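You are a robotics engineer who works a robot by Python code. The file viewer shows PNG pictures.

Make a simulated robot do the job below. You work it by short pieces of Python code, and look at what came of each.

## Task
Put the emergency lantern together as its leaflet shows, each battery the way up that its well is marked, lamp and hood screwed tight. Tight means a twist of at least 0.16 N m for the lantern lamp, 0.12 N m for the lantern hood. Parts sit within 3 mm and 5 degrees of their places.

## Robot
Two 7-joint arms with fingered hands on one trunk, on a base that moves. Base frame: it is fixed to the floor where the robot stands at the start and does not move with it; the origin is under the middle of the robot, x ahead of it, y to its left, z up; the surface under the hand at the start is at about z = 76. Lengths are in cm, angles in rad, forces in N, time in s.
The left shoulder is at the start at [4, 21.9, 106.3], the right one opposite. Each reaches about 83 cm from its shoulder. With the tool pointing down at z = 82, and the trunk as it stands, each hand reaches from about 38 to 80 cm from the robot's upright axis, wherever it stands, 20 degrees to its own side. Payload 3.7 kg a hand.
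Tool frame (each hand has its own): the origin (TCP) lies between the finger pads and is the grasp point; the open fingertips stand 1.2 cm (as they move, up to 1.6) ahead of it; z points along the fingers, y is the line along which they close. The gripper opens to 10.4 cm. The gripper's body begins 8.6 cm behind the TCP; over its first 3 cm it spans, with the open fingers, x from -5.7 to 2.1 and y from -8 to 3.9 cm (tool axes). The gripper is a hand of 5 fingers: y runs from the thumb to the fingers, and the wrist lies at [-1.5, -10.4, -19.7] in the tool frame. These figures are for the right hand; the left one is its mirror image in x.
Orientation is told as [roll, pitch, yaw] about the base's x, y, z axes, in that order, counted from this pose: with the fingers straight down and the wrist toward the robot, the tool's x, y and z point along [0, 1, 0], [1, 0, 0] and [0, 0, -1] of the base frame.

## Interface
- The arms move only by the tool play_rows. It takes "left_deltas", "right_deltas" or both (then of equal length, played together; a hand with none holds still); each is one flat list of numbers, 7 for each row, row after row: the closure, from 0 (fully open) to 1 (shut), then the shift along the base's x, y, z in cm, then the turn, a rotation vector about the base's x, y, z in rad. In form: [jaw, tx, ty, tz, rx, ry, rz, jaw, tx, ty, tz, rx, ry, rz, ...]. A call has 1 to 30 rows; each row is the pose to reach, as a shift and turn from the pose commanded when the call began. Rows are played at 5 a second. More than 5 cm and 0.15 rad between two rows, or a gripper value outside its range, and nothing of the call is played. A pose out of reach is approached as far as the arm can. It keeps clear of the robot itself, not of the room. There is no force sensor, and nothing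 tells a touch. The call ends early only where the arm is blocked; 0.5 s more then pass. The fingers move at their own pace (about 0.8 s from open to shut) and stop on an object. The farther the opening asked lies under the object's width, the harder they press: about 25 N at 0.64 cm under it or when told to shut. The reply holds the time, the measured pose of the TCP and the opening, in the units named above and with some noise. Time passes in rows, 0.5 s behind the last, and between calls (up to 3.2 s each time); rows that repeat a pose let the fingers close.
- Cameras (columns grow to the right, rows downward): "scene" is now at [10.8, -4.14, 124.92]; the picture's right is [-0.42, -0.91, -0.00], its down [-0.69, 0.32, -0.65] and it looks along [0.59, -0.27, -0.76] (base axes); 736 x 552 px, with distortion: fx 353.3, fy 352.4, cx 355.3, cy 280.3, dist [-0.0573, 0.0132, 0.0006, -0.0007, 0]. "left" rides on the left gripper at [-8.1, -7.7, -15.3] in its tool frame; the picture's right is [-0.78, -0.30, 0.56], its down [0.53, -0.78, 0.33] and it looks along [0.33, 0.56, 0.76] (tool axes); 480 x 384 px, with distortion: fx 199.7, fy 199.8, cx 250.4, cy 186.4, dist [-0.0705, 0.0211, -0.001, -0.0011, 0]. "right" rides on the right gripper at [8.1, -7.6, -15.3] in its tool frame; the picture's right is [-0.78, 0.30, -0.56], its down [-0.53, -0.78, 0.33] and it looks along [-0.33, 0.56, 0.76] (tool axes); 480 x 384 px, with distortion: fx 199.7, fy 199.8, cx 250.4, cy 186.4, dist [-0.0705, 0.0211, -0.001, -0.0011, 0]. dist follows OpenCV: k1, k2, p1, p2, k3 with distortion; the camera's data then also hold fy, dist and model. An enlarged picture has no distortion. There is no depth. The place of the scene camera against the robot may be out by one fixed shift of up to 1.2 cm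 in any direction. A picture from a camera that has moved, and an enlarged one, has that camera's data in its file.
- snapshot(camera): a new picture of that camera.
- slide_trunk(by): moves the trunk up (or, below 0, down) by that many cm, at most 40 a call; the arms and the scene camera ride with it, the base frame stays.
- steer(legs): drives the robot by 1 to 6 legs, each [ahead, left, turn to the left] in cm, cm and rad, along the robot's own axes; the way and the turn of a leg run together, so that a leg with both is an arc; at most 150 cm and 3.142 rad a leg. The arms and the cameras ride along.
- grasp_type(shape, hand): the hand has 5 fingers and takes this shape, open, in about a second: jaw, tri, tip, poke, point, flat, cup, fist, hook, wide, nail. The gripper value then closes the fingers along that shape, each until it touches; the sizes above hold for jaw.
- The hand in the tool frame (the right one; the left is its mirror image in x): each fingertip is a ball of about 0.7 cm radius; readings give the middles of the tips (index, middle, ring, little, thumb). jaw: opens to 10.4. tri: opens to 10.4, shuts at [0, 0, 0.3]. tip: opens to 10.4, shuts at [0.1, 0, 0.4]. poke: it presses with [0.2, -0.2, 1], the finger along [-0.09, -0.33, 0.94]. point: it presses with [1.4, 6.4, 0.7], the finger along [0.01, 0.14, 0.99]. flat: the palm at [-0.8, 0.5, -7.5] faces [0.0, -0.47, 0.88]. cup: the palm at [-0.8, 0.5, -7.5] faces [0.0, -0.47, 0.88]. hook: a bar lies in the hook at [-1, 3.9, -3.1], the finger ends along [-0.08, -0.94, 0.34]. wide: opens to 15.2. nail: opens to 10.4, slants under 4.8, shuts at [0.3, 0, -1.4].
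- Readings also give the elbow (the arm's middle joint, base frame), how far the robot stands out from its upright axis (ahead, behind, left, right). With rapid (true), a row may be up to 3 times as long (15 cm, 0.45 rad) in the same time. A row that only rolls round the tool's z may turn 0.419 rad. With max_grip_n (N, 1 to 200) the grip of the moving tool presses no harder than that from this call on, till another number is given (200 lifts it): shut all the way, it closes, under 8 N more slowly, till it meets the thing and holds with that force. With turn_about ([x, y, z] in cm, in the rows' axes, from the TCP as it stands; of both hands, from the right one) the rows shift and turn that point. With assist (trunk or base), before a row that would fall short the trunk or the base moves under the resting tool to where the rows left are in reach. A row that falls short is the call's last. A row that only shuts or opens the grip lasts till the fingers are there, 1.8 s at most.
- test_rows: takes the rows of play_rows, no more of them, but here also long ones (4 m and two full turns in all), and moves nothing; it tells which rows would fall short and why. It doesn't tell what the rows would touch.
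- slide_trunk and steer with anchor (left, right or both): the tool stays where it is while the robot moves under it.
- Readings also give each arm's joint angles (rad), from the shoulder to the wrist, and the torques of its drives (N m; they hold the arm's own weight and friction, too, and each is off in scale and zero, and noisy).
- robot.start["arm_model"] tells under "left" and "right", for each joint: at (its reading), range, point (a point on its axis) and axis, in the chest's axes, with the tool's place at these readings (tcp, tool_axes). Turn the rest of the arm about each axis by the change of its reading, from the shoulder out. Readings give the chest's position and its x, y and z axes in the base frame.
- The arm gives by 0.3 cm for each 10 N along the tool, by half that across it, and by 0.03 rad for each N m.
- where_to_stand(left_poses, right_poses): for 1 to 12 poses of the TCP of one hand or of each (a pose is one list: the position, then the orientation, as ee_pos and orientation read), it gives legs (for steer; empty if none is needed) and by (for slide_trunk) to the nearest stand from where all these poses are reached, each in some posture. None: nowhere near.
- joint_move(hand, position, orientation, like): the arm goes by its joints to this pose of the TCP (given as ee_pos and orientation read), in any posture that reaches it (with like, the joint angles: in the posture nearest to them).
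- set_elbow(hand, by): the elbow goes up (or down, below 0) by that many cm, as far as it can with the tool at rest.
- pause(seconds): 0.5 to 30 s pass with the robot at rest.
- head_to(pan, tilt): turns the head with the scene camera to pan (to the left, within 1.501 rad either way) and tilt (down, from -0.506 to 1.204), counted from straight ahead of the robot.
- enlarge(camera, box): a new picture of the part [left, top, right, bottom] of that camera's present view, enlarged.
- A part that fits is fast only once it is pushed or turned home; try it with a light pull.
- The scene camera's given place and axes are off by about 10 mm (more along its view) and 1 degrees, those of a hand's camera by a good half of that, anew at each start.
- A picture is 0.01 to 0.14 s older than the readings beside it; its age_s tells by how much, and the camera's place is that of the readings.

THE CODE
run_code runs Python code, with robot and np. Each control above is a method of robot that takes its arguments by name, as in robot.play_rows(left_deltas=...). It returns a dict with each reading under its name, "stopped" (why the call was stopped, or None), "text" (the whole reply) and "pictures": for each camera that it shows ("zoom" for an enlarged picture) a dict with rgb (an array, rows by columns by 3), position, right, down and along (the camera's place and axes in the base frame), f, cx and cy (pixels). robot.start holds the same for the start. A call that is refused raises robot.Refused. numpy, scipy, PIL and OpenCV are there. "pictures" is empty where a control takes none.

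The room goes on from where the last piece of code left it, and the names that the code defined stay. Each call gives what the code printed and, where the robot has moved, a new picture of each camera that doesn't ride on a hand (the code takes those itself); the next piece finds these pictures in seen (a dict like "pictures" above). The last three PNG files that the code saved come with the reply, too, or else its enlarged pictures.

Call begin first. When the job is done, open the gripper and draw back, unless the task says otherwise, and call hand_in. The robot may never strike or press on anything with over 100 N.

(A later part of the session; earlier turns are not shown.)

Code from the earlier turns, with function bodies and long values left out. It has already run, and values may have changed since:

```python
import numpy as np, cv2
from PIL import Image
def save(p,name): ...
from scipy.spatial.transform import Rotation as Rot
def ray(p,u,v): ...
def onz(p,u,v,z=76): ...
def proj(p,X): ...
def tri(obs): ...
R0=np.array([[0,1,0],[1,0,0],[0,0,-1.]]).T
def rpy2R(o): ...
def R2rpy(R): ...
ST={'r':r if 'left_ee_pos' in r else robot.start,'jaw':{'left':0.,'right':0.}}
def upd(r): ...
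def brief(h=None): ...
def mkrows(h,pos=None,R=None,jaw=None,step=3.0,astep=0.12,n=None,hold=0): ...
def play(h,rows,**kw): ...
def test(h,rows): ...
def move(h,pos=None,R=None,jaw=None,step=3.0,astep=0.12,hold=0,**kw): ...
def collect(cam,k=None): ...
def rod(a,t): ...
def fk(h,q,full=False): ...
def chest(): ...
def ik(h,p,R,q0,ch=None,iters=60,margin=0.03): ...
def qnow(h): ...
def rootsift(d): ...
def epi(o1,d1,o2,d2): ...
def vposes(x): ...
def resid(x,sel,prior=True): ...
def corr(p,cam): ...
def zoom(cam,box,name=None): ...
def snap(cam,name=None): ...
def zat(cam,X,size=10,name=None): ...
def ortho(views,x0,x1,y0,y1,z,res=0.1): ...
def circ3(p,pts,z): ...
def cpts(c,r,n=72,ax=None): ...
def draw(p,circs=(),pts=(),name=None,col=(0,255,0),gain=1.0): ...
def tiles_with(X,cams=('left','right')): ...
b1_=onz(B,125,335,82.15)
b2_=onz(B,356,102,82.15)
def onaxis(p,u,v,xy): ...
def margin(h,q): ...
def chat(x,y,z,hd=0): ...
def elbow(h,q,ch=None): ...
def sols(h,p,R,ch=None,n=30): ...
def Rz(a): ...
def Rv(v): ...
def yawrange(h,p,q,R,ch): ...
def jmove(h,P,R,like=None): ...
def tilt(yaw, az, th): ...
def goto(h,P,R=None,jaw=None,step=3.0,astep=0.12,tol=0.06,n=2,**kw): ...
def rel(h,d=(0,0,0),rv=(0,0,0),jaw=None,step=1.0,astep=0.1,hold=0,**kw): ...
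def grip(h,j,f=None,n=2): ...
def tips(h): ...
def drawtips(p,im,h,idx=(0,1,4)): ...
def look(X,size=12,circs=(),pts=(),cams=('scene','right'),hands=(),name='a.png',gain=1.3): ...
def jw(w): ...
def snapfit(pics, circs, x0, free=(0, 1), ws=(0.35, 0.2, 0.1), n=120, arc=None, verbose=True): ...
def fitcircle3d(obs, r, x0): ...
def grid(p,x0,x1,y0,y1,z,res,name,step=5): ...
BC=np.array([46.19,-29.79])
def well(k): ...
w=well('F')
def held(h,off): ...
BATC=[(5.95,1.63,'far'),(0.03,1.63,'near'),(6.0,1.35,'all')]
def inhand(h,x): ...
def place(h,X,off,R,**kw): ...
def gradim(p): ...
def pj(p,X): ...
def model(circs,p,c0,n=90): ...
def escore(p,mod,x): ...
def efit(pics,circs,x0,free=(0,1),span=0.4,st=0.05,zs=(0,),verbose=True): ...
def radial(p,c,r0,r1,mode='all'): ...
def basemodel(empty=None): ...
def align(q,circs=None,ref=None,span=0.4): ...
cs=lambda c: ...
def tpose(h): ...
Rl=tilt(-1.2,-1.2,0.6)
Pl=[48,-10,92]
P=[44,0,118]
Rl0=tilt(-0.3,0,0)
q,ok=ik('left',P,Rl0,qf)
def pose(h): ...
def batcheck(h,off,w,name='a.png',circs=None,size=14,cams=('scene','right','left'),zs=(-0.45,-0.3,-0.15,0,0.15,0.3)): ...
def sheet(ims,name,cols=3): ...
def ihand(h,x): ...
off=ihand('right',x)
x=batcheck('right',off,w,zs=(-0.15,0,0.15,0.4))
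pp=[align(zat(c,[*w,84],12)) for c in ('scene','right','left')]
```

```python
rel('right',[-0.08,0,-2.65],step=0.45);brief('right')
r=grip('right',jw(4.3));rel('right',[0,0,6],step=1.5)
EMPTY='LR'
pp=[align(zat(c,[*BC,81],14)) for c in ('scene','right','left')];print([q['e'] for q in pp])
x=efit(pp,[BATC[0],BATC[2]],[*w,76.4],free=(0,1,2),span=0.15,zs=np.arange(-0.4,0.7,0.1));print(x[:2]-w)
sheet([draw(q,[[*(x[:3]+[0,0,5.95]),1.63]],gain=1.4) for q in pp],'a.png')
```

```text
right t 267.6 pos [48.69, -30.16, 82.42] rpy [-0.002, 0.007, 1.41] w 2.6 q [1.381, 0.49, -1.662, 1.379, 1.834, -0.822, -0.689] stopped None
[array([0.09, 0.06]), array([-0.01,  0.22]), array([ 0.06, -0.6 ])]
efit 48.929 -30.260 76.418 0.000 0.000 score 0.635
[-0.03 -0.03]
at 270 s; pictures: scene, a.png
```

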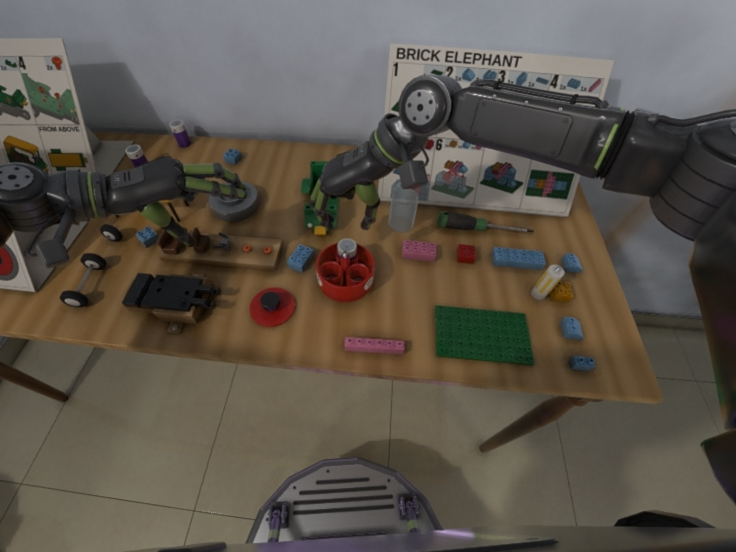

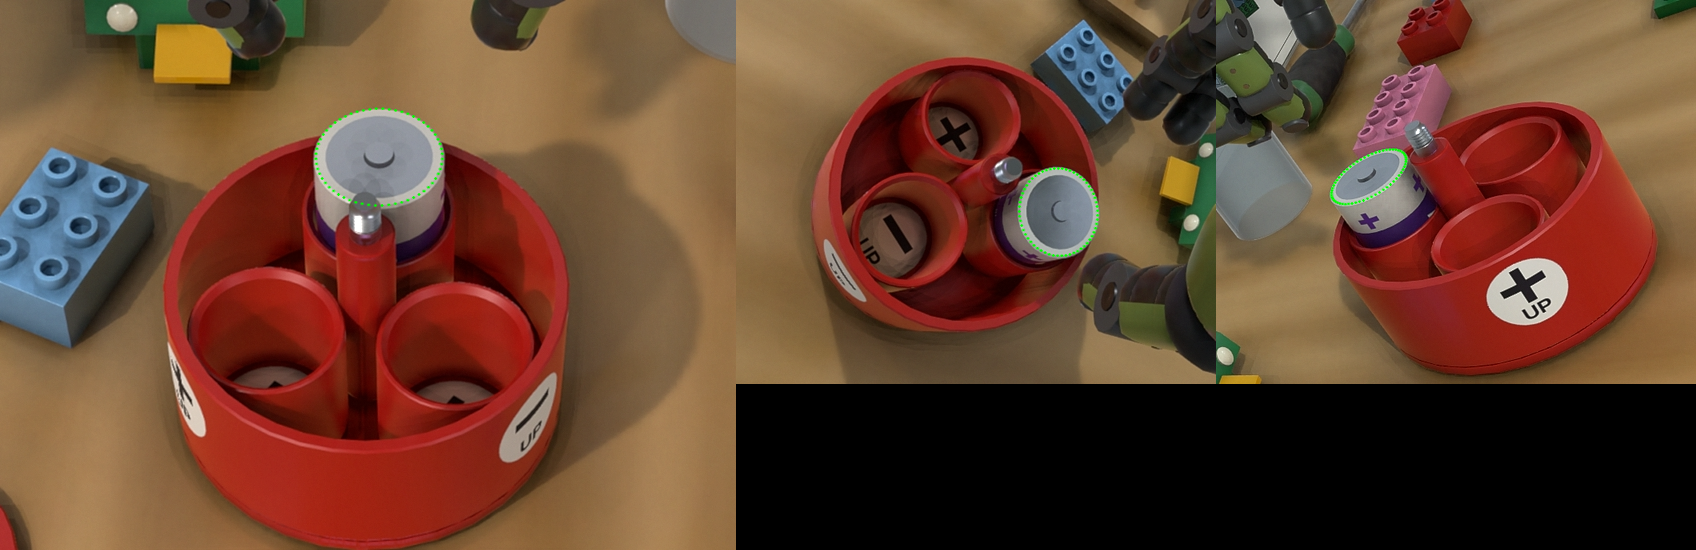

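```python
def park_left():
    x,y,_=ST['r']['robot x, y, heading'];move('left',[x+42,y+26,118],tilt(-0.3,0,0))
def drive_to(X,Y,via=None):
    x,y,hd=ST['r']['robot x, y, heading'];legs=[]
    for a,b in (via or [])+[(X,Y)]:
        d=Rz(-hd)[:2,:2]@np.array([a-x,b-y]);legs.append([float(d[0]),float(d[1]),0.]);x,y=a,b
    r=upd(robot.steer(legs=legs));upd(robot.pause(seconds=0.7));print('drive',r['stopped'],ST['r']['robot x, y, heading'])
move('right',[48,-36,99],tilt(1.0,0,0));park_left();brief();print(ST['r']['left_elbow'],ST['r']['right_elbow'])
drive_to(21,15,via=[(6,10)])
upd(robot.head_to(pan=-0.05,tilt=0.85))
ps=look([86,13,80],20,[[*b1_[:2],82,1.65],[*b2_[:2],82,1.65]])
```

```text
left t 274.7 pos [39.34, -0.95, 118.02] rpy [0.004, -0.003, -0.297] w 10.21 q [2.115, 1.133, -1.393, 1.934, 1.695, -1.552, 0.56] stopped None
right t 274.7 pos [47.94, -36.08, 98.95] rpy [-0.003, 0.001, 1.007] w 4.15 q [1.749, 0.744, -1.674, 1.723, 1.724, -0.922, -0.042] stopped None
[13.71, 22.75, 122.67] [25.4, -68.81, 118.6]
drive None [21.14, 14.92, -0.006]
at 281 s; pictures: scene, a.png
```

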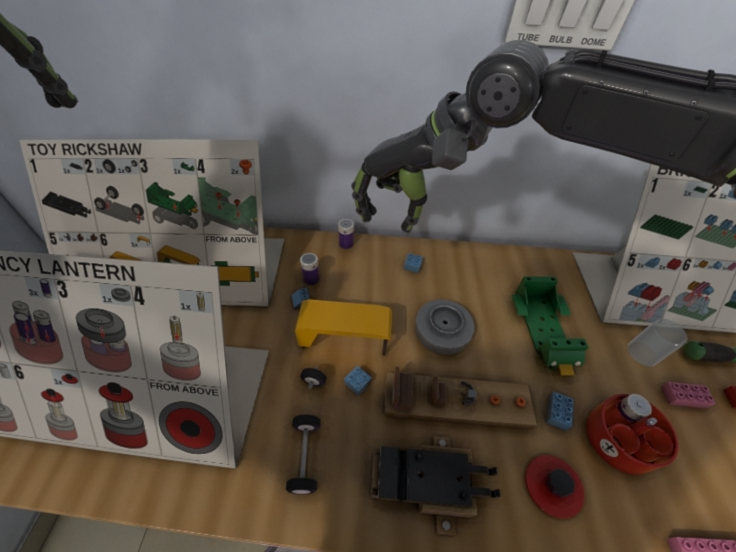

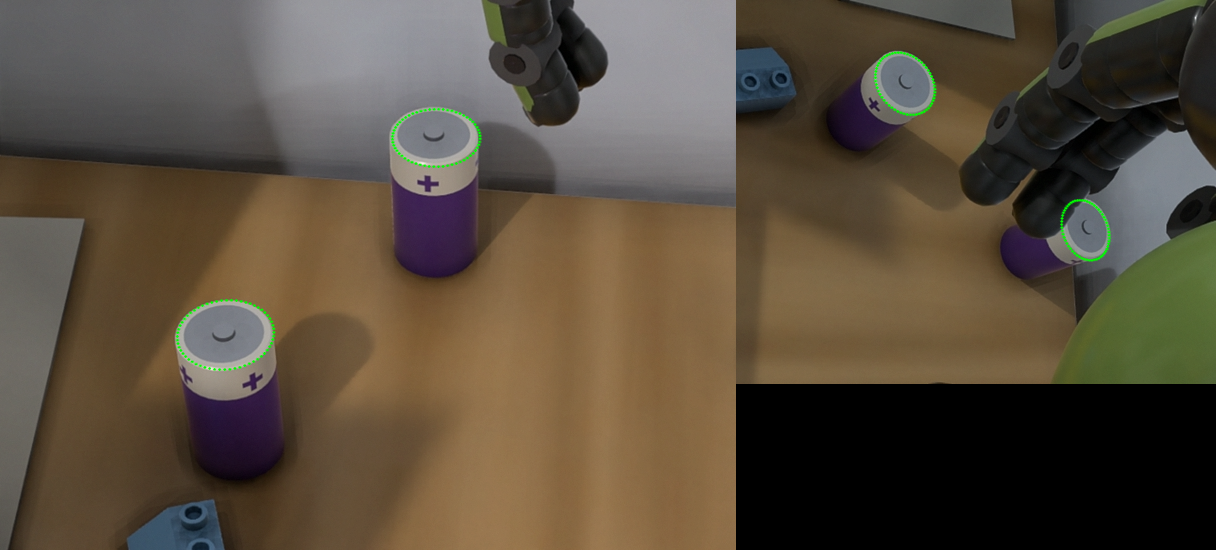

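```python
p=zat('scene',[*b2_[:2],80],11);x=efit([p],BATC,[*b2_[:2],76]);b2=x[:2]
Rb2=tilt(1.41,-0.16,0.58)
G2=np.r_[b2,81.0]-0.38*Rb2[:,2]
print(test('right',mkrows('right',G2+[-5,0.8,9],Rb2))[:200])
move('right',G2+[-5,0.8,9],Rb2,jaw=jw(5.0));goto('right',G2+[-2,0.3,3.2],Rb2,step=1.5,n=1);brief('right')
ps=look([*b2,82],16,[[*b2,82,1.65],[*b2,76,1.65]],hands=['right'])
for c in ps: efit([zat(c,[*b2,80],11)],BATC,[*b2,76])
```

```text
efit 91.429 10.329 76.000 0.000 0.000 score 0.628
every row is in reach
right fingertips at the last pose, as now bent (base frame): [[86.1, 14.1, 89.5], [87.5, 13.9, 90.4], [85.1, 10.7, 96.4], [85.7, 10.5, 97.5], [85.9, 8.2, 90.1]]
right t 284.3 pos [89.11, 10.8, 84.5] rpy [-0.579, 0.002, 1.408] w 4.77 q [1.377, 0.326, -1.656, 1.047, 1.555, -0.513, -0.922] stopped None
efit 91.443 10.310 76.000 0.000 0.000 score 0.465
efit 91.422 10.416 76.000 0.000 0.000 score 0.391
at 284 s; pictures: scene, a.png
```

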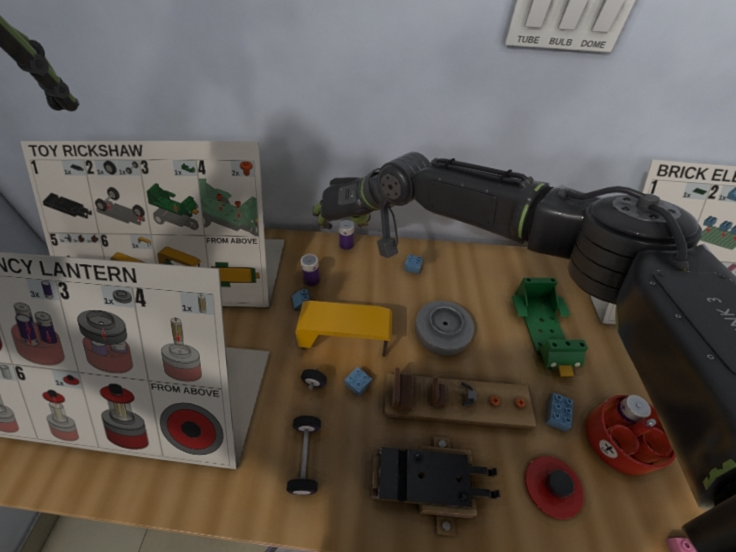

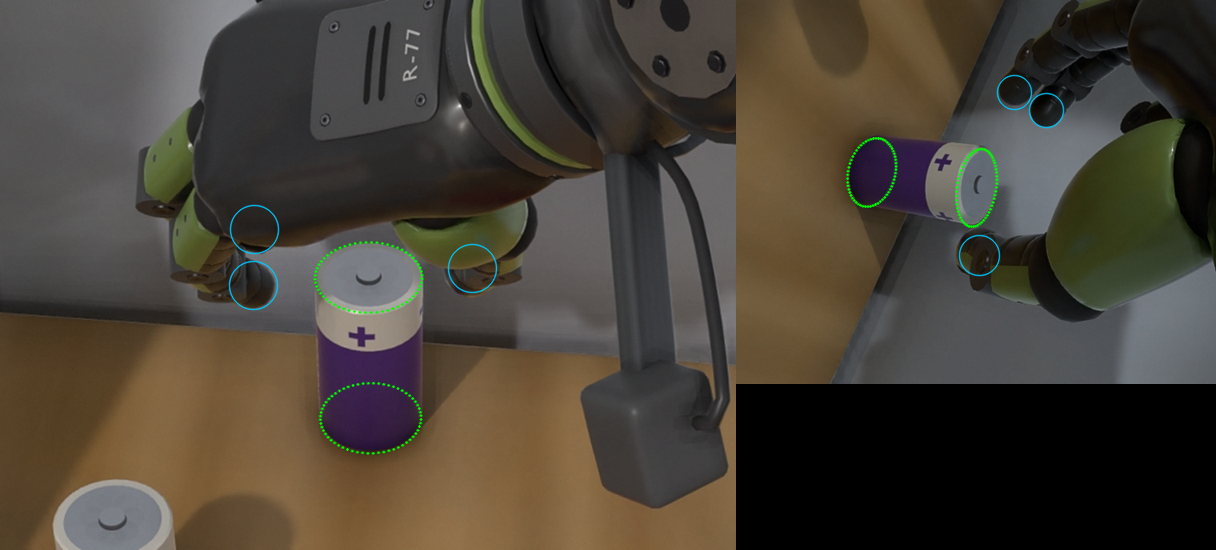

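```python
G2=np.r_[91.42,10.36,80.85]-0.38*Rb2[:,2]
goto('right',G2,Rb2,step=0.8,n=1);brief('right');print(tips('right')[[0,1,4]])
ps=look([*b2,81],12,[[*b2,82,1.65],[*b2,76,1.65]],hands=['right'])
```

```text
right t 286.5 pos [91.36, 10.4, 81.04] rpy [-0.587, -0.008, 1.408] w 4.77 q [1.272, 0.229, -1.545, 0.805, 1.682, -0.517, -1.215] stopped None
[[91.4  13.44 80.35]
 [92.76 13.33 81.33]
 [91.14  6.97 80.83]]
at 286 s; pictures: scene, a.png
```

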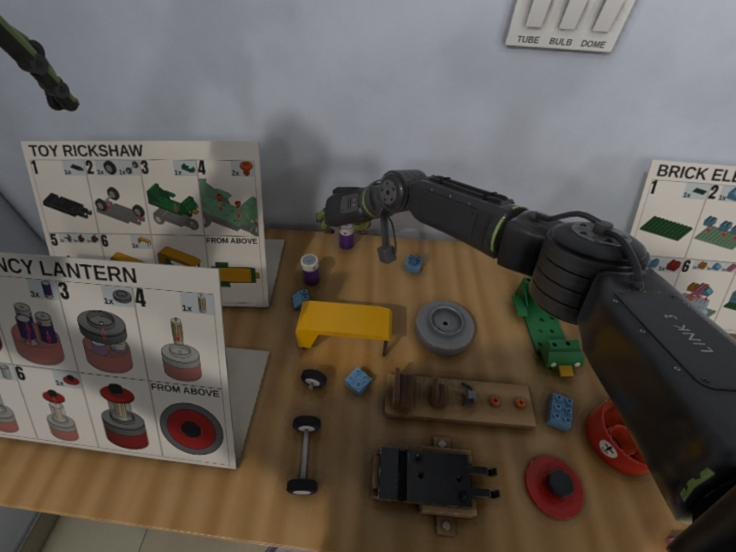

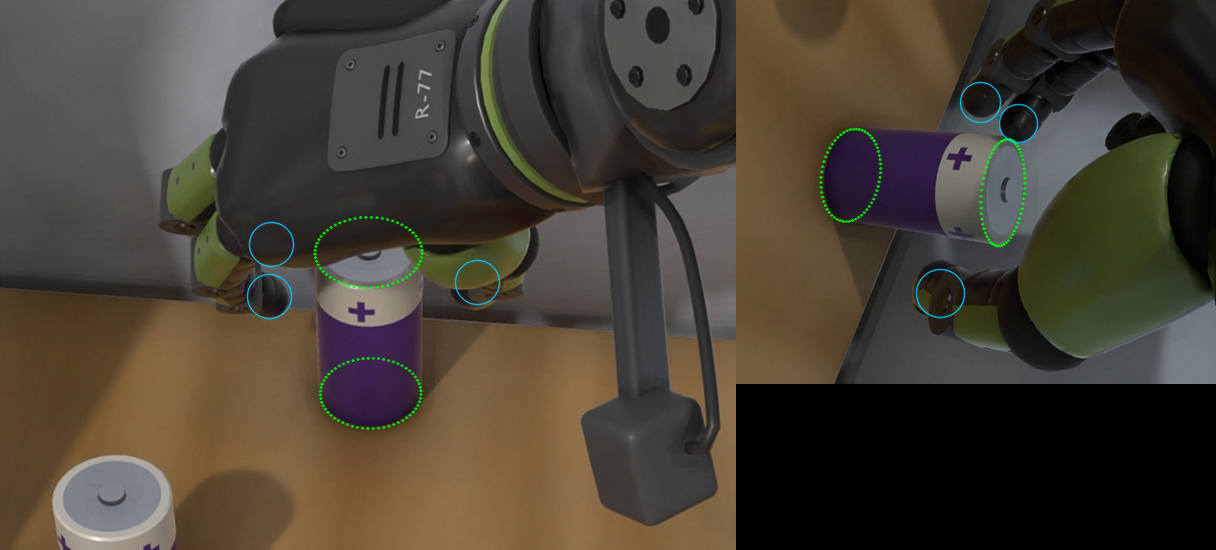

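```python
rel('right',[-0.17,0.08,0])
r=grip('right',jw(3.6),None,1);r=grip('right',jw(2.5),None,2);print(r['right_gripper_width'],r['right_fingertips'])
r=rel('right',[-0.5,0,1.5],step=0.6);r=rel('right',[-4,0,2],step=1.2);print(r['right_gripper_width'],r['right_fingertips'])
p,R=pose('right');bb=p+0.38*R[:,2]-[0,0,4.85]
pp=[zat(c,bb+[0,0,3],11) for c in ('scene','right')]
x=efit(pp,BATC,bb,free=(0,1,2,3,4),span=0.3,st=0.075,zs=(-0.3,-0.15,0,0.15,0.3));ax=np.array([x[3],x[4],1.]);print(bb)
sheet([drawtips(q,draw(q,[[*x[:3],1.63,ax],[*(x[:3]+ax*5.95),1.63,ax]],gain=1.4),'right') for q in pp],'a.png')
```

```text
2.86 [[0.9, 2.21, 0.44], [-0.93, 2.09, 0.36], [-2.47, -0.66, -6.14], [-3.53, -0.7, -6.64], [-0.04, -1.96, 0.29]]
2.85 [[0.82, 2.14, 0.41], [-0.93, 2.09, 0.36], [-2.46, -0.36, -6.61], [-3.67, -0.49, -6.99], [-0.04, -1.96, 0.29]]
efit 87.036 10.581 79.508 0.002 0.016 score 0.314
[87.02 10.47 79.28]
at 292 s; pictures: scene, a.png
```

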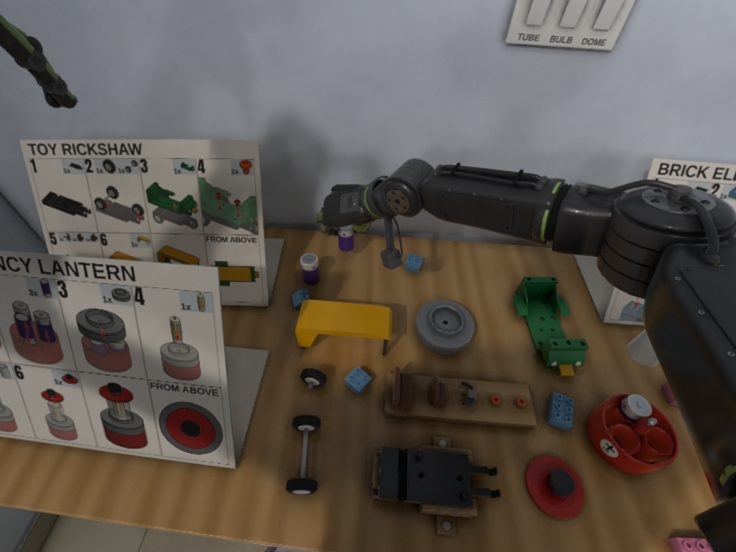

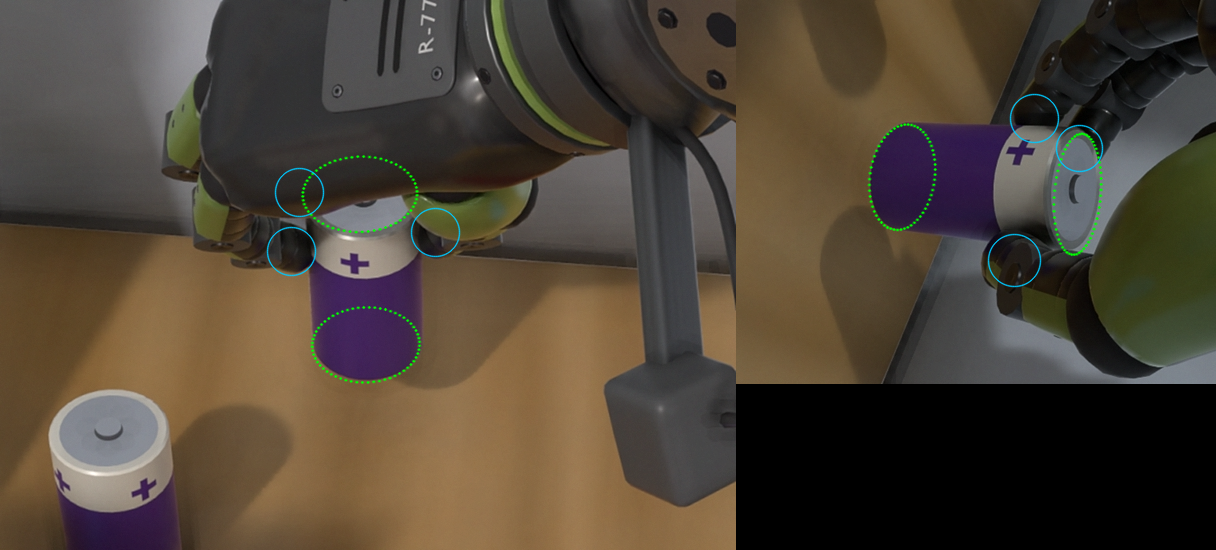

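```python
p,R=pose('right');off=R.T@(x[:3]-p)
move('right',[84,9,95],Rb2,step=2.5);move('right',[74,8,96],Rb2,step=2.5)
drive_to(-3,-27,via=[(6,5)])
upd(robot.head_to(pan=-0.05,tilt=0.95))
Ri=Rz(0.85-1.41)@Rb2;w=well('L')
print(test('right',mkrows('right',np.r_[w,88]-Ri@off,Ri))[:200])
Pl=[48,-8,92];Rl=tilt(-1.2,-1.2,0.6)
move('left',Pl,Rl)
move('right',np.r_[w,87]-Ri@off,Ri,step=2);brief()
x=batcheck('right',off,w,size=18)
```

```text
drive None [-2.24, -26.86, -0.008]
every row is in reach
right fingertips at the last pose, as now bent (base frame): [[46.1, -25.2, 92.2], [47.0, -26.2, 93.2], [43.5, -26.5, 99.8], [44.1, -27.1, 100.8], [43.8, -28.8, 92.7]]
left t 304.9 pos [47.96, -8.09, 91.95] rpy [0.004, -0.6, -1.203] w 10.21 q [1.045, 1.115, -1.257, 1.621, 2.581, -0.705, -1.422] stopped None
right t 304.9 pos [45.0, -27.22, 91.8] rpy [-0.578, -0.002, 0.847] w 2.82 q [1.506, 0.36, -1.688, 2.026, 0.607, -1.414, 0.74] stopped None
cam shifts [array([0.12, 0.03]), array([0.07, 0.19]), array([ 0.03, -0.3 ])] pred [ 45.25 -27.26  86.85]
efit 45.319 -27.480 86.718 -0.019 0.037 score 0.427
foot err [ 0.13 -0.3 ] top err [ 0.02 -0.08] z 86.71781072453294
at 305 s; pictures: scene, a.png
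```

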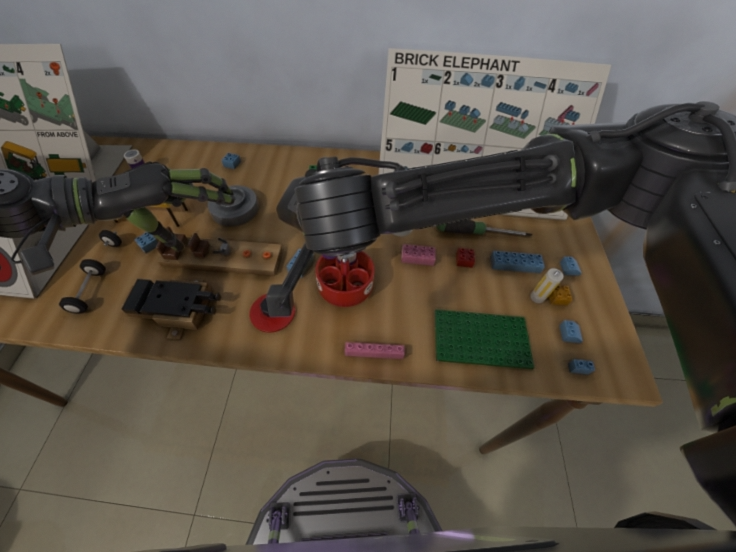

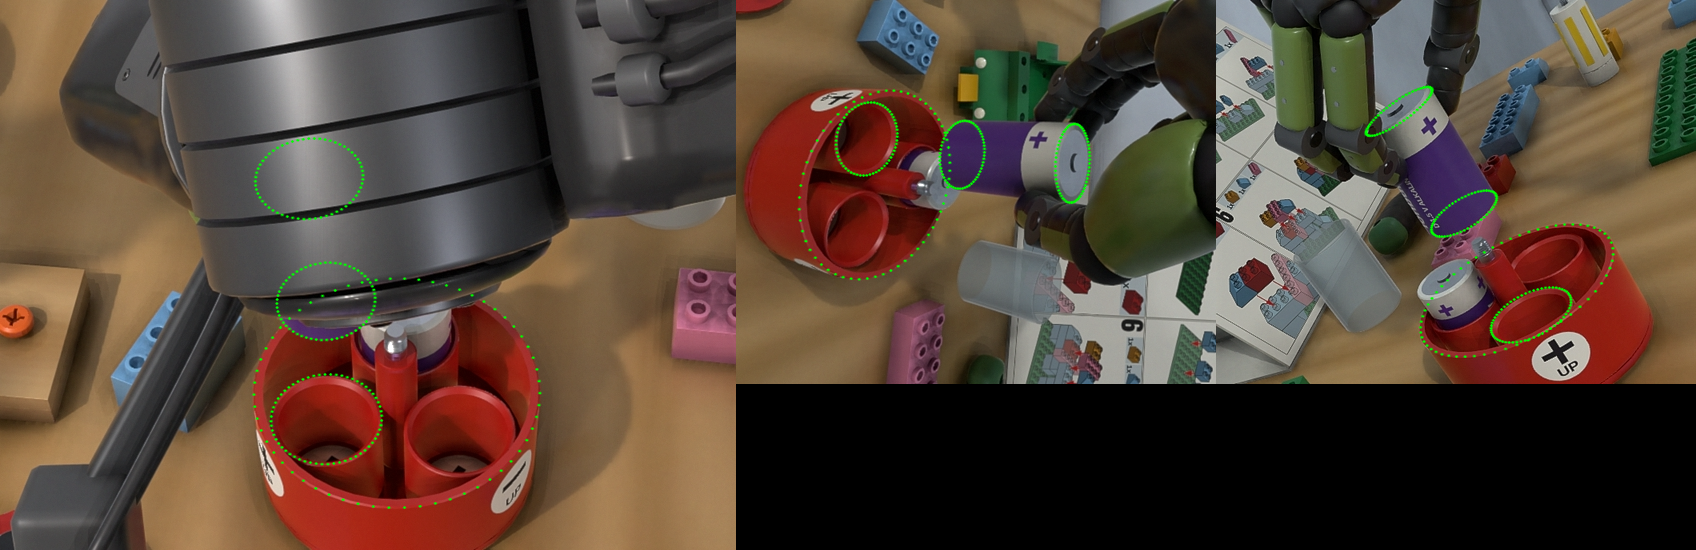

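```python
def correct(h,x,target,rot=True,step=1.0,gain=1.0):
    p,R=pose(h);rv=np.array([x[4],-x[3],0.])*(gain if rot else 0)
    d=np.array(target,float)+Rv(rv)@(p-x[:3])-p
    off=R.T@(x[:3]-p)
    rel(h,d,rv,step=step);return off
off=correct('right',x,[*w,85.0]);rel('right',[0,0,-4.0],step=1)
x=batcheck('right',off,w,size=15,cams=('right','left'),zs=(-0.3,-0.15,0,0.15,0.3))
```

```text
cam shifts [array([0.19, 0.07]), array([ 0.05, -0.32])] pred [ 45.24 -27.17  81.14]
efit 45.214 -27.027 81.119 -0.025 0.007 score 0.473
foot err [0.03 0.15] top err [-0.12  0.19] z 81.11909196170978
at 307 s; pictures: scene, a.png
```

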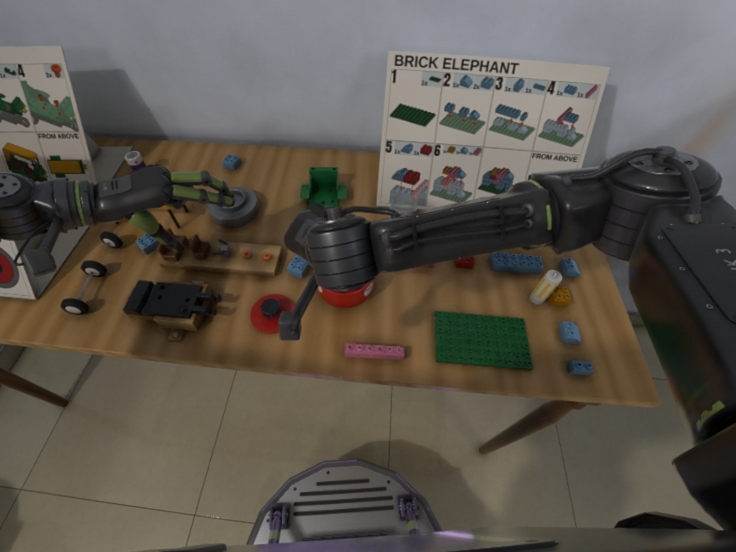

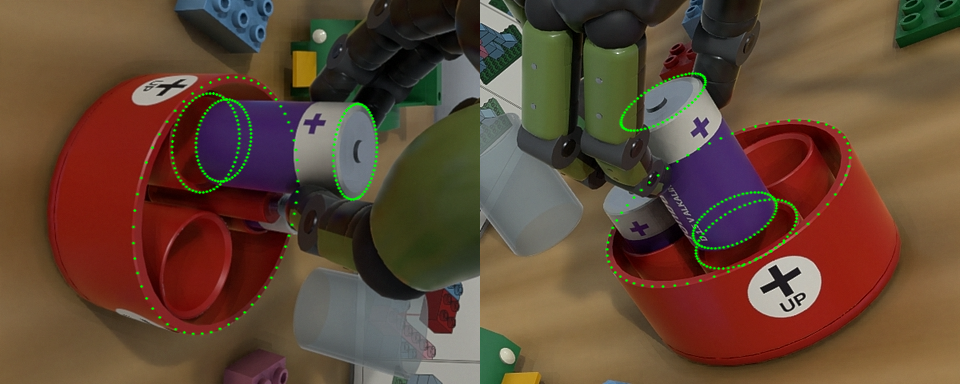

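```python
off=correct('right',x,[*w,80.9],gain=0.6);rel('right',[0,0,-2.0],step=0.35)
x=batcheck('right',off,w,size=15,cams=('right','left'),zs=(-0.15,0,0.15,0.5,1),circs=[BATC[0],BATC[2],(4.55,1.65,'near')])
```

```text
cam shifts [array([0.23, 0.09]), array([ 0.05, -0.32])] pred [ 45.11 -27.04  78.93]
efit 45.473 -27.055 78.925 -0.082 -0.003 score 0.451
foot err [0.29 0.12] top err [-0.21  0.1 ] z 78.92452115991908
at 309 s; pictures: scene, a.png
```

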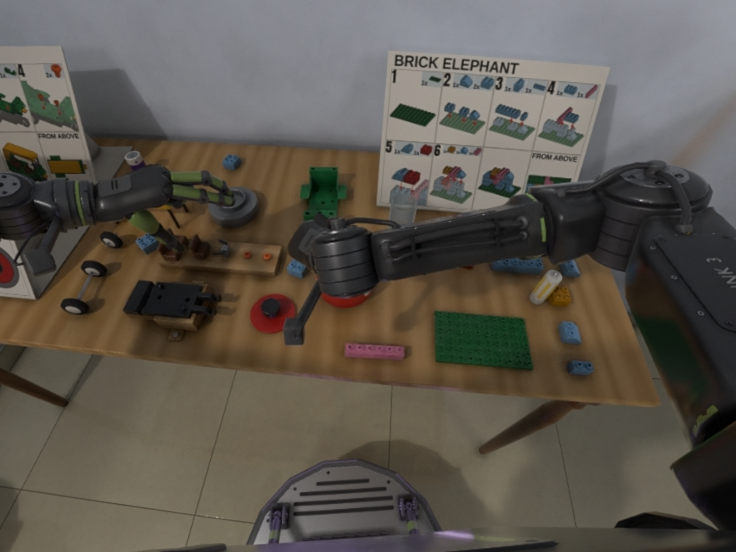

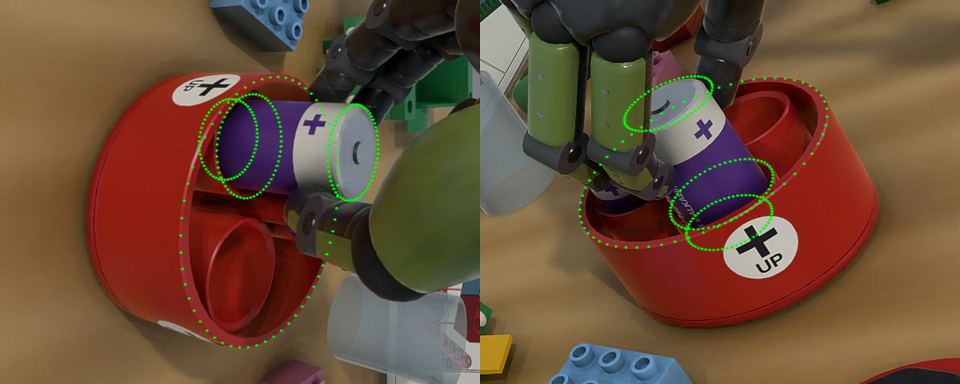

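```python
rel('right',[0.1,-0.08,-1.5],step=0.35);brief('right');print(tips('right')[[0,1,4]])
r=grip('right',jw(4.2));rel('right',[0,0,8],step=1.5)
move('right',[48,-36,99],tilt(1.0,0,0))
EMPTY='R'
pp=[align(zat(c,[*BC,81],14)) for c in ('scene','right','left')];print([q['e'] for q in pp])
x=efit(pp,[BATC[0],BATC[2]],[*w,76.4],free=(0,1,2),span=0.15,zs=np.arange(-0.4,0.7,0.1));print(x[:2]-w)
sheet([draw(q,[[*(x[:3]+[0,0,5.95]),1.63]],gain=1.4) for q in pp],'a.png')
```

```text
right t 310.4 pos [45.08, -27.31, 82.45] rpy [-0.526, -0.005, 0.848] w 2.76 q [1.307, 0.363, -1.784, 1.911, 0.393, -1.267, 0.798] stopped None
[[ 46.08 -25.23  81.84]
 [ 47.15 -26.27  82.69]
 [ 43.84 -28.8   82.19]]
[array([ 0.23, -0.12]), array([0.09, 0.07]), array([ 0.17, -0.48])]
efit 45.165 -27.140 76.377 0.000 0.000 score 0.681
[-0.02  0.04]
at 315 s; pictures: scene, a.png
```

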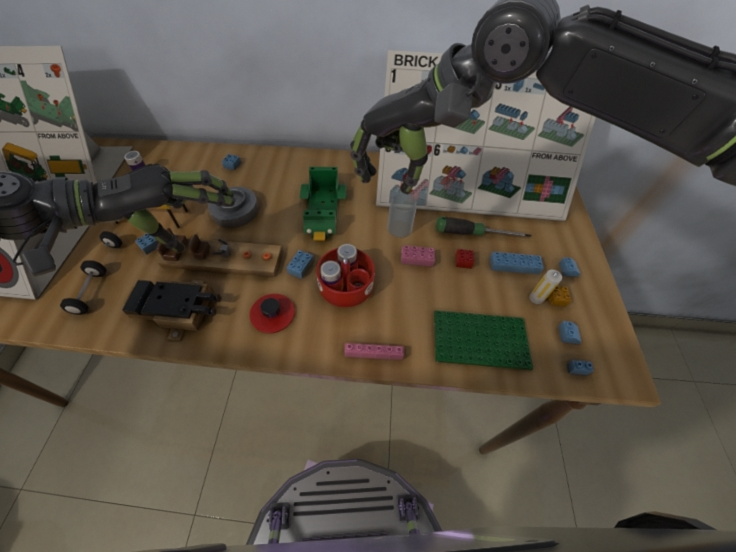

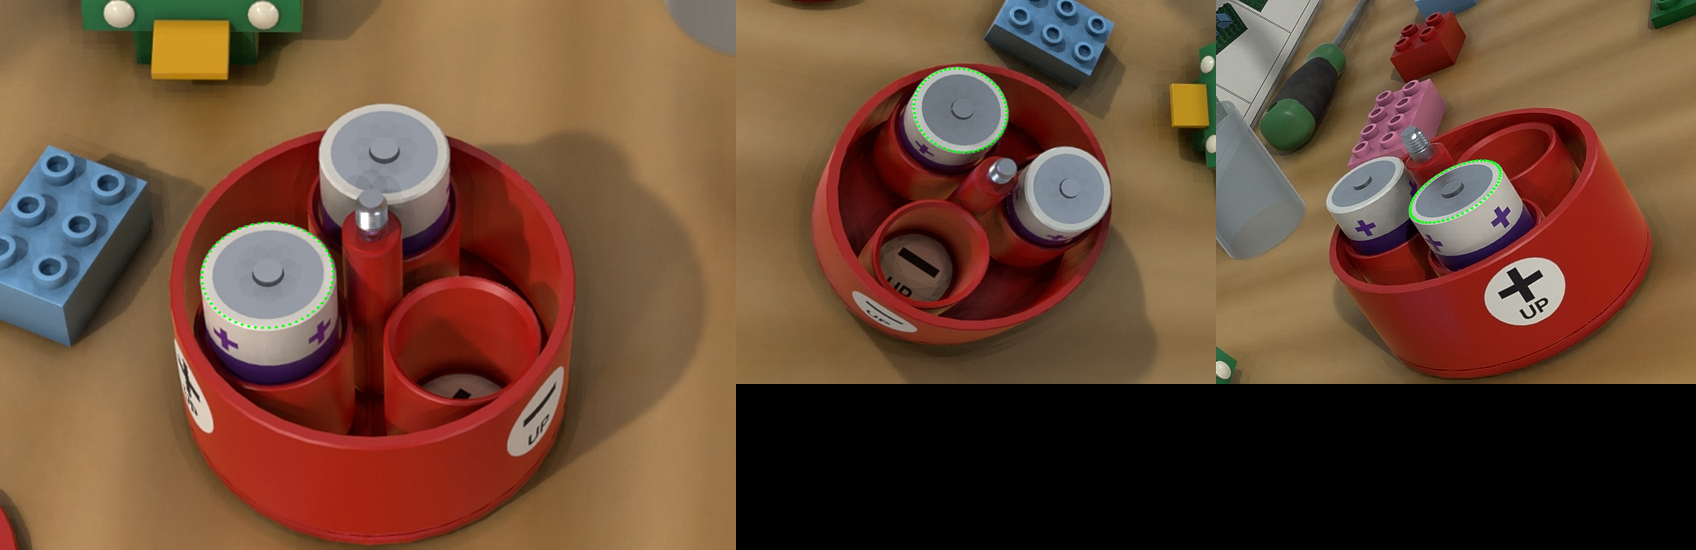

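```python
def path_ik(h,P0,R0_,q0,P1,R1,n=10,ch=None,show=True):
    qq=np.array(q0);rv=Rot.from_matrix(R1@R0_.T).as_rotvec();allok=True
    for s in np.linspace(0,1,n+1)[1:]:
        q2,ok=ik(h,np.array(P0)+(np.array(P1)-P0)*s,Rv(rv*s)@R0_,qq,ch);allok&=ok;qq=q2
        if show: print('  ',qq,ok,elbow(h,qq,ch))
    return qq,allok
HP=np.array([52,-27,102.])
RR=Rv([np.pi/2,0,0])@R0;RL=Rv([-np.pi/2,0,0])@R0
p,R=pose('right');print('right');path_ik('right',p,R,qnow('right'),HP+[0,-2,0],RR,6)
p,R=pose('left');print('left');q,_=path_ik('left',p,R,qnow('left'),HP+[0,2,0],RL,6)
print('back');path_ik('left',HP+[0,2,0],RL,q,[44,-32,90],tilt(-0.68,0,0),6)
print(test('right',mkrows('right',HP+[0,-2,0],RR))[:200]);print(test('left',mkrows('left',HP+[0,12,0],RL))[:200])
park_left();drive_to(21,15,via=[(6,10)]);upd(robot.head_to(pan=-0.05,tilt=0.85))
p=zat('scene',[*b1_[:2],80],11);x=efit([p],BATC,[*b1_[:2],76]);b1=x[:2];draw(p,[[*b1,81.95,1.63]],name='a.png');
```

```text
right
   [ 1.47  0.78 -1.37  1.68  1.74 -0.94  0.03] True [ 25.12 -69.53 113.06]
   [ 1.37  0.81 -1.31  1.64  1.87 -0.81  0.09] True [ 24.27 -70.13 110.89]
   [ 1.25  0.82 -1.25  1.63  1.99 -0.67  0.16] True [ 23.31 -70.54 108.54]
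   [ 1.13  0.83 -1.19  1.65  2.11 -0.5   0.23] True [ 22.29 -70.62 106.02]
   [ 1.    0.81 -1.14  1.68  2.21 -0.31  0.3 ] True [ 21.32 -70.24 103.32]
   [ 0.88  0.76 -1.09  1.73  2.3  -0.1   0.37] True [ 20.48 -69.16 100.36]
left
   [ 1.05  1.05 -1.27  1.58  2.68 -0.67 -1.24] True [ 17.33  21.88 106.83]
   [ 1.05  1.   -1.28  1.58  2.78 -0.6  -1.06] True [ 18.47  20.98 106.22]
   [ 1.02  0.95 -1.25  1.6   2.83 -0.51 -0.86] True [ 19.25  19.99 105.03]
   [ 0.97  0.9  -1.19  1.63  2.83 -0.38 -0.62] True [ 19.83  18.86 103.45]
   [ 0.94  0.84 -1.17  1.69  2.83 -0.23 -0.38] True [ 20.54  17.63 102.22]
   [ 0.94  0.78 -1.19  1.74  2.83 -0.04 -0.13] True [ 21.62  16.24 101.52]
back
   [ 1.25  0.81 -1.54  1.76  2.79 -0.03 -0.13] True [ 23.98  16.92 107.68]
   [ 1.58  0.75 -1.91  1.78  2.77  0.01 -0.12] True [ 26.36  15.53 114.58]
   [ 1.87  0.59 -2.23  1.81  2.79  0.07 -0.12] True [ 28.31  11.53 121.77]
   [ 2.08  0.34 -2.47  1.83  2.83  0.13 -0.1 ] True [ 29.11   4.68 128.3 ]
   [ 2.13  0.17 -2.54  1.77  2.83  0.06 -0.16] False [ 29.37  -0.61 130.26]
   [ 2.14  0.03 -2.54  1.66  2.83 -0.09 -0.25] False [ 29.35  -4.84 130.8 ]
every row is in reach
right fingertips at the last pose, as now bent (base frame): [[54.7, -28.5, 102.8], [54.7, -28.5, 101.0], [51.2, -34.4, 99.5], [51.1, -35.1, 98.3], [49.0, -28.6, 102.0]]
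every row is in reach
left fingertips at the last pose, as now bent (base frame): [[57.6, -15.4, 102.9], [57.7, -15.5, 101.2], [51.1, -9.6, 99.5], [51.0, -8.9, 98.3], [45.8, -15.3, 102.0]]
drive None [20.6, 15.44, -0.001]
efit 81.465 18.020 76.000 0.000 0.000 score 0.622
at 323 s; pictures: scene, a.png
```

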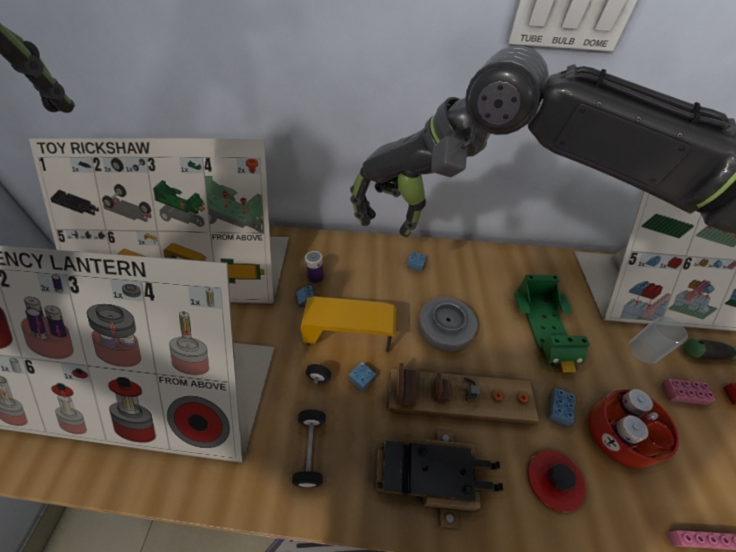

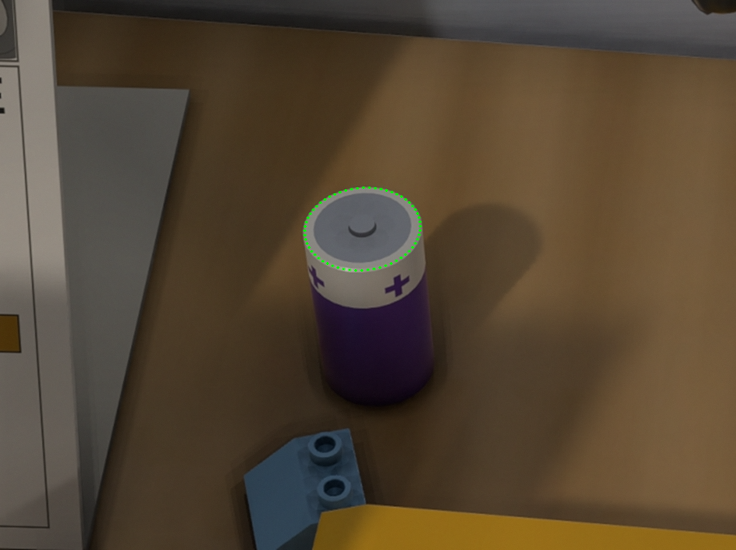

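```python
Rg=tilt(0.55,0,0)
move('right',[*b1,92],Rg,jaw=jw(4.8));goto('right',[*b1,84.5],Rg,step=1.5,n=1)
xs=[efit([zat(c,[*b1,80],11)],BATC,[*b1,76]) for c in ('scene','right')]
bm=(xs[0][:2]+xs[1][:2])/2
if np.linalg.norm(bm-b1)<0.5:
    goto('right',[*bm,81.15],Rg,step=0.8,n=1)
brief('right');print(tips('right')[[0,1,4]])
ps=look([*b1,81],12,[[*b1,82,1.65],[*b1,76,1.65]],hands=['right'])
```

```text
efit 81.456 18.032 76.000 0.000 0.000 score 0.586
efit 81.440 18.277 76.000 0.000 0.000 score 0.640
right t 329.3 pos [81.43, 18.12, 81.01] rpy [0.002, 0.001, 0.548] w 4.68 q [1.333, 0.199, -1.634, 1.136, 1.065, -0.798, 0.578] stopped None
[[83.67 20.53 80.56]
 [84.62 19.02 80.66]
 [78.73 16.59 80.7 ]]
at 329 s; pictures: scene, a.png
```

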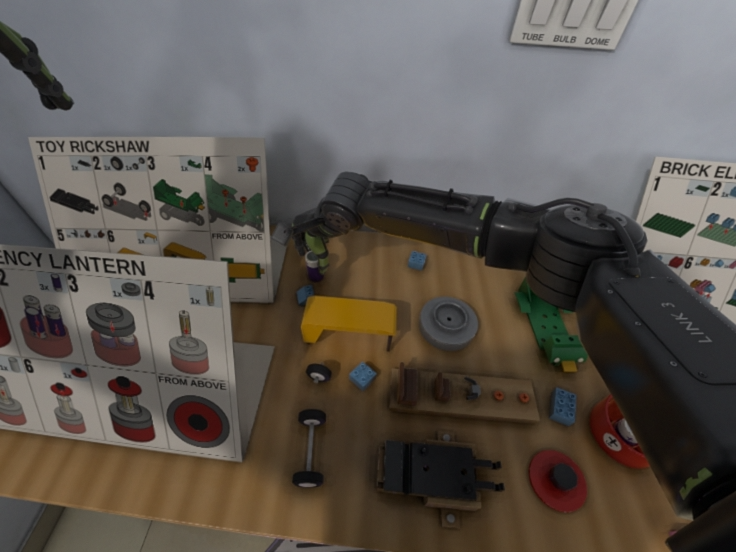

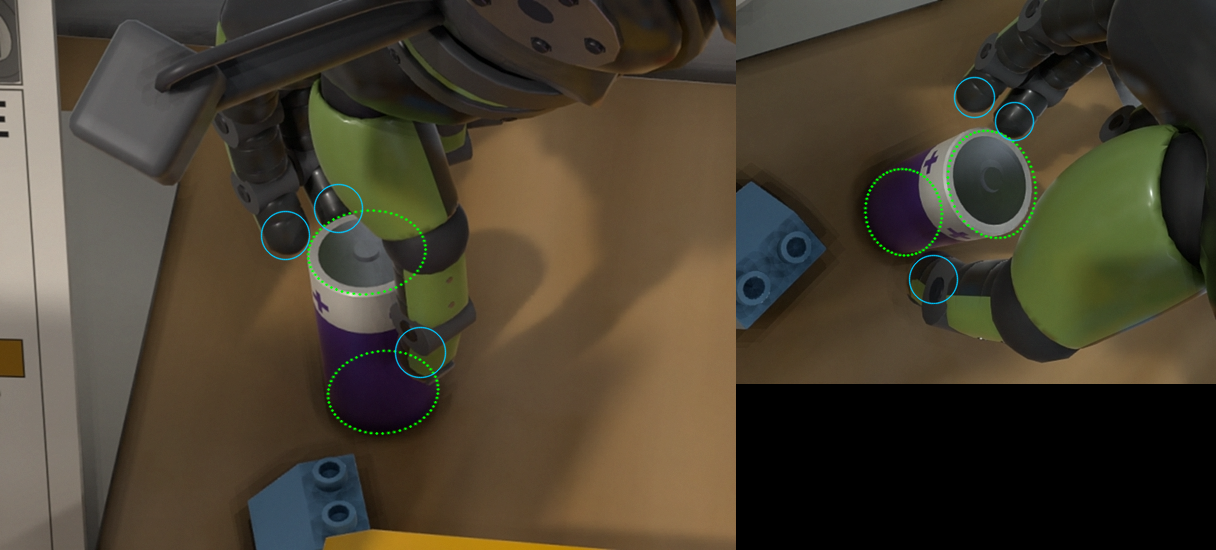

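```python
r=grip('right',jw(3.6),None,1);r=grip('right',jw(2.4),None,2);print(r['right_gripper_width'],r['right_fingertips'])
r=rel('right',[0,0,3],step=0.8);print(r['right_gripper_width'])
if r['right_gripper_width']>2.5:
    move('right',[80,15,94],Rg,step=2.5);move('right',[72,6,98],Rg,step=2.5)
    drive_to(-3,-27,via=[(6,5)]);upd(robot.head_to(pan=-0.05,tilt=0.75))
brief()
pr,Rr=pose('right');pl,Rl_=pose('left')
for hp in ([44,-27,100],[48,-27,100],[44,-33,100],[42,-27,96]):
  for a in (0,0.4,0.8):
    hp=np.array(hp,float);out=[]
    for h,p0,Ra,Rb,dy in (('right',pr,Rr,RR,-2),('left',pl,Rl_,RL,2)):
        Rb=Rv([0,a,0])@Rb
        q,ok=path_ik(h,p0,Ra,qnow(h),hp+[0,dy,0],Rb,8,show=False);out.append(q)
    q2,ok2=path_ik('left',hp+[0,2,0],Rb,q,[44,-32,90],tilt(-0.68,0,0),8,show=False)
    print(hp,a,out[0],out[1],ok,q2,ok2)
```

```text
2.53 [[0.94, 1.88, 0.38], [-0.85, 2.01, 0.46], [-2.5, -0.69, -6.17], [-3.59, -0.65, -6.69], [-0.04, -2.09, 0.3]]
2.56
drive None [-3.09, -27.17, 0.002]
left t 341.3 pos [38.97, -1.04, 118.1] rpy [0.0, -0.002, -0.293] w 10.21 q [2.082, 1.14, -1.342, 1.944, 1.693, -1.576, 0.569] stopped None
right t 341.3 pos [48.61, -36.31, 98.09] rpy [-0.001, 0.002, 0.554] w 2.57 q [1.613, 0.728, -1.508, 1.855, 1.25, -1.117, 0.653] stopped None
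[ 44. -27. 100.] 0 [ 0.57  0.82 -0.88  2.01  0.96 -0.13  1.57] [ 0.63  0.85 -0.96  2.01  0.71 -0.09  1.84] True [ 1.91  0.24 -2.13  1.81  1.11 -0.67  1.21] True
[ 44. -27. 100.] 0.4 [ 0.84  0.92 -1.1   2.07  0.9  -0.32  2.14] [ 0.98  0.95 -1.27  2.07  0.76 -0.25  2.33] True [ 2.02  0.16 -2.26  1.81  1.12 -0.54  1.32] True
[ 44. -27. 100.] 0.8 [ 1.15  0.95 -1.34  2.04  1.34 -0.46  2.22] [ 1.38  0.95 -1.61  2.04  1.36 -0.32  2.29] True [ 1.75  0.31 -1.93  1.81  1.07 -0.84  1.09] True
[ 48. -27. 100.] 0 [ 0.82  0.83 -1.13  1.86  1.66  0.01  0.98] [ 0.84  0.83 -1.15  1.86  1.14  0.01  1.51] True [ 1.83  0.28 -2.03  1.81  1.09 -0.75  1.15] True
[ 48. -27. 100.] 0.4 [ 0.98  0.87 -1.21  1.92  1.14 -0.26  1.95] [ 1.09  0.89 -1.35  1.91  1.06 -0.19  2.07] True [ 1.91  0.24 -2.12  1.81  1.11 -0.68  1.21] True
[ 48. -27. 100.] 0.8 [ 1.19  0.87 -1.34  1.88  1.53 -0.46  2.02] [ 1.38  0.88 -1.59  1.88  1.64 -0.34  2.  ] True [ 1.69  0.33 -1.86  1.81  1.05 -0.89  1.05] True
[ 44. -33. 100.] 0 [ 0.49  0.97 -0.78  2.    2.28 -0.15  0.3 ] [ 0.65  0.66 -1.    1.99  0.31 -0.22  2.16] True [ 2.11  0.08 -2.38  1.81  1.1  -0.43  1.45] True
[ 44. -33. 100.] 0.4 [ 1.07  1.13 -1.39  2.05  1.61 -0.1   1.54] [ 0.96  0.75 -1.24  2.05  0.53 -0.4   2.51] True [ 2.08  0.11 -2.33  1.81  1.11 -0.47  1.39] True
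[ 44. -33. 100.] 0.8 [ 1.16  1.11 -1.35  2.02  1.75 -0.43  1.8 ] [ 1.3   0.78 -1.51  2.02  1.01 -0.44  2.62] True [ 1.85  0.27 -2.05  1.81  1.1  -0.73  1.16] True
[ 42. -27.  96.] 0 [ 0.47  0.82 -0.91  2.    0.96 -0.04  1.47] [ 0.5   0.84 -0.95  2.    0.6  -0.02  1.85] True [ 1.96  0.2  -2.19  1.81  1.12 -0.61  1.26] True
[ 42. -27.  96.] 0.4 [ 0.67  0.91 -1.05  2.08  0.8  -0.28  2.11] [ 0.79  0.94 -1.2   2.08  0.62 -0.23  2.34] True [ 2.05  0.13 -2.31  1.81  1.12 -0.5   1.36] True
[ 42. -27.  96.] 0.8 [ 1.02  0.96 -1.33  2.07  1.19 -0.4   2.26] [ 1.23  0.97 -1.58  2.07  1.13 -0.29  2.39] True [ 1.83  0.28 -2.03  1.81  1.09 -0.76  1.15] True
at 341 s; pictures: scene
```

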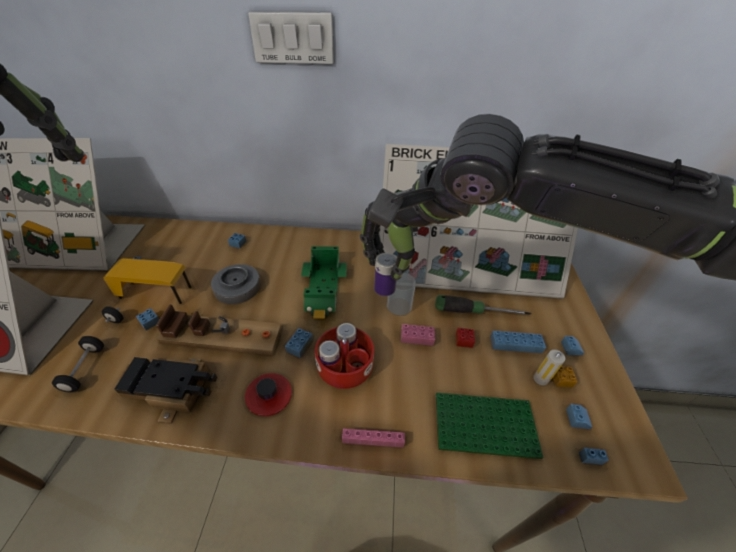

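```python
HP=np.array([47,-27,98.]);RRa=Rv([0,0.7,0])@RR;RLa=Rv([0,0.7,0])@RL
print(test('right',mkrows('right',HP+[0,-2,0],RRa))[:120]);print(test('left',mkrows('left',HP+[0,10,0],RLa))[:120])
goto('right',HP+[0,-2,0],RRa,step=2,astep=0.1,n=1)
goto('left',HP+[0,9,0],RLa,jaw=jw(5.0),n=1);brief()
def xf(q,Rf,t):
    q2=dict(q);q2['position']=Rf.T@(q['position']-t)
    for k in ('right','down','along'): q2[k]=Rf.T@q[k]
    return q2
p,R=pose('right');foot=p+R@[0,0,5.15];Rf=R@np.diag([1,-1,-1.])
pp=[zat(c,foot-R[:,2]*1,14) for c in ('scene','right','left')]
sheet([drawtips(q,drawtips(q,draw(q,[[*foot,1.63,R[:,2]],[*(foot-5.95*R[:,2]),1.63,R[:,2]]],gain=1.4),'right'),'left') for q in pp],'a.png')
```

```text
every row is in reach
right fingertips at the last pose, as now bent (base frame): [[49.1, -28.6, 97.2], [48.1, -28.6, 9
every row is in reach
left fingertips at the last pose, as now bent (base frame): [[51.9, -17.2, 94.9], [50.9, -17.3, 93
left t 351.8 pos [47.2, -18.07, 97.93] rpy [-1.56, 0.704, 0.012] w 4.99 q [1.253, 1.072, -1.529, 1.888, 2.042, -0.304, 1.407] stopped None
right t 351.8 pos [47.02, -29.08, 97.88] rpy [1.571, 0.695, 0.005] w 2.53 q [1.068, 0.88, -1.302, 1.915, 1.368, -0.384, 2.012] stopped None
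at 352 s; pictures: scene, a.png
```

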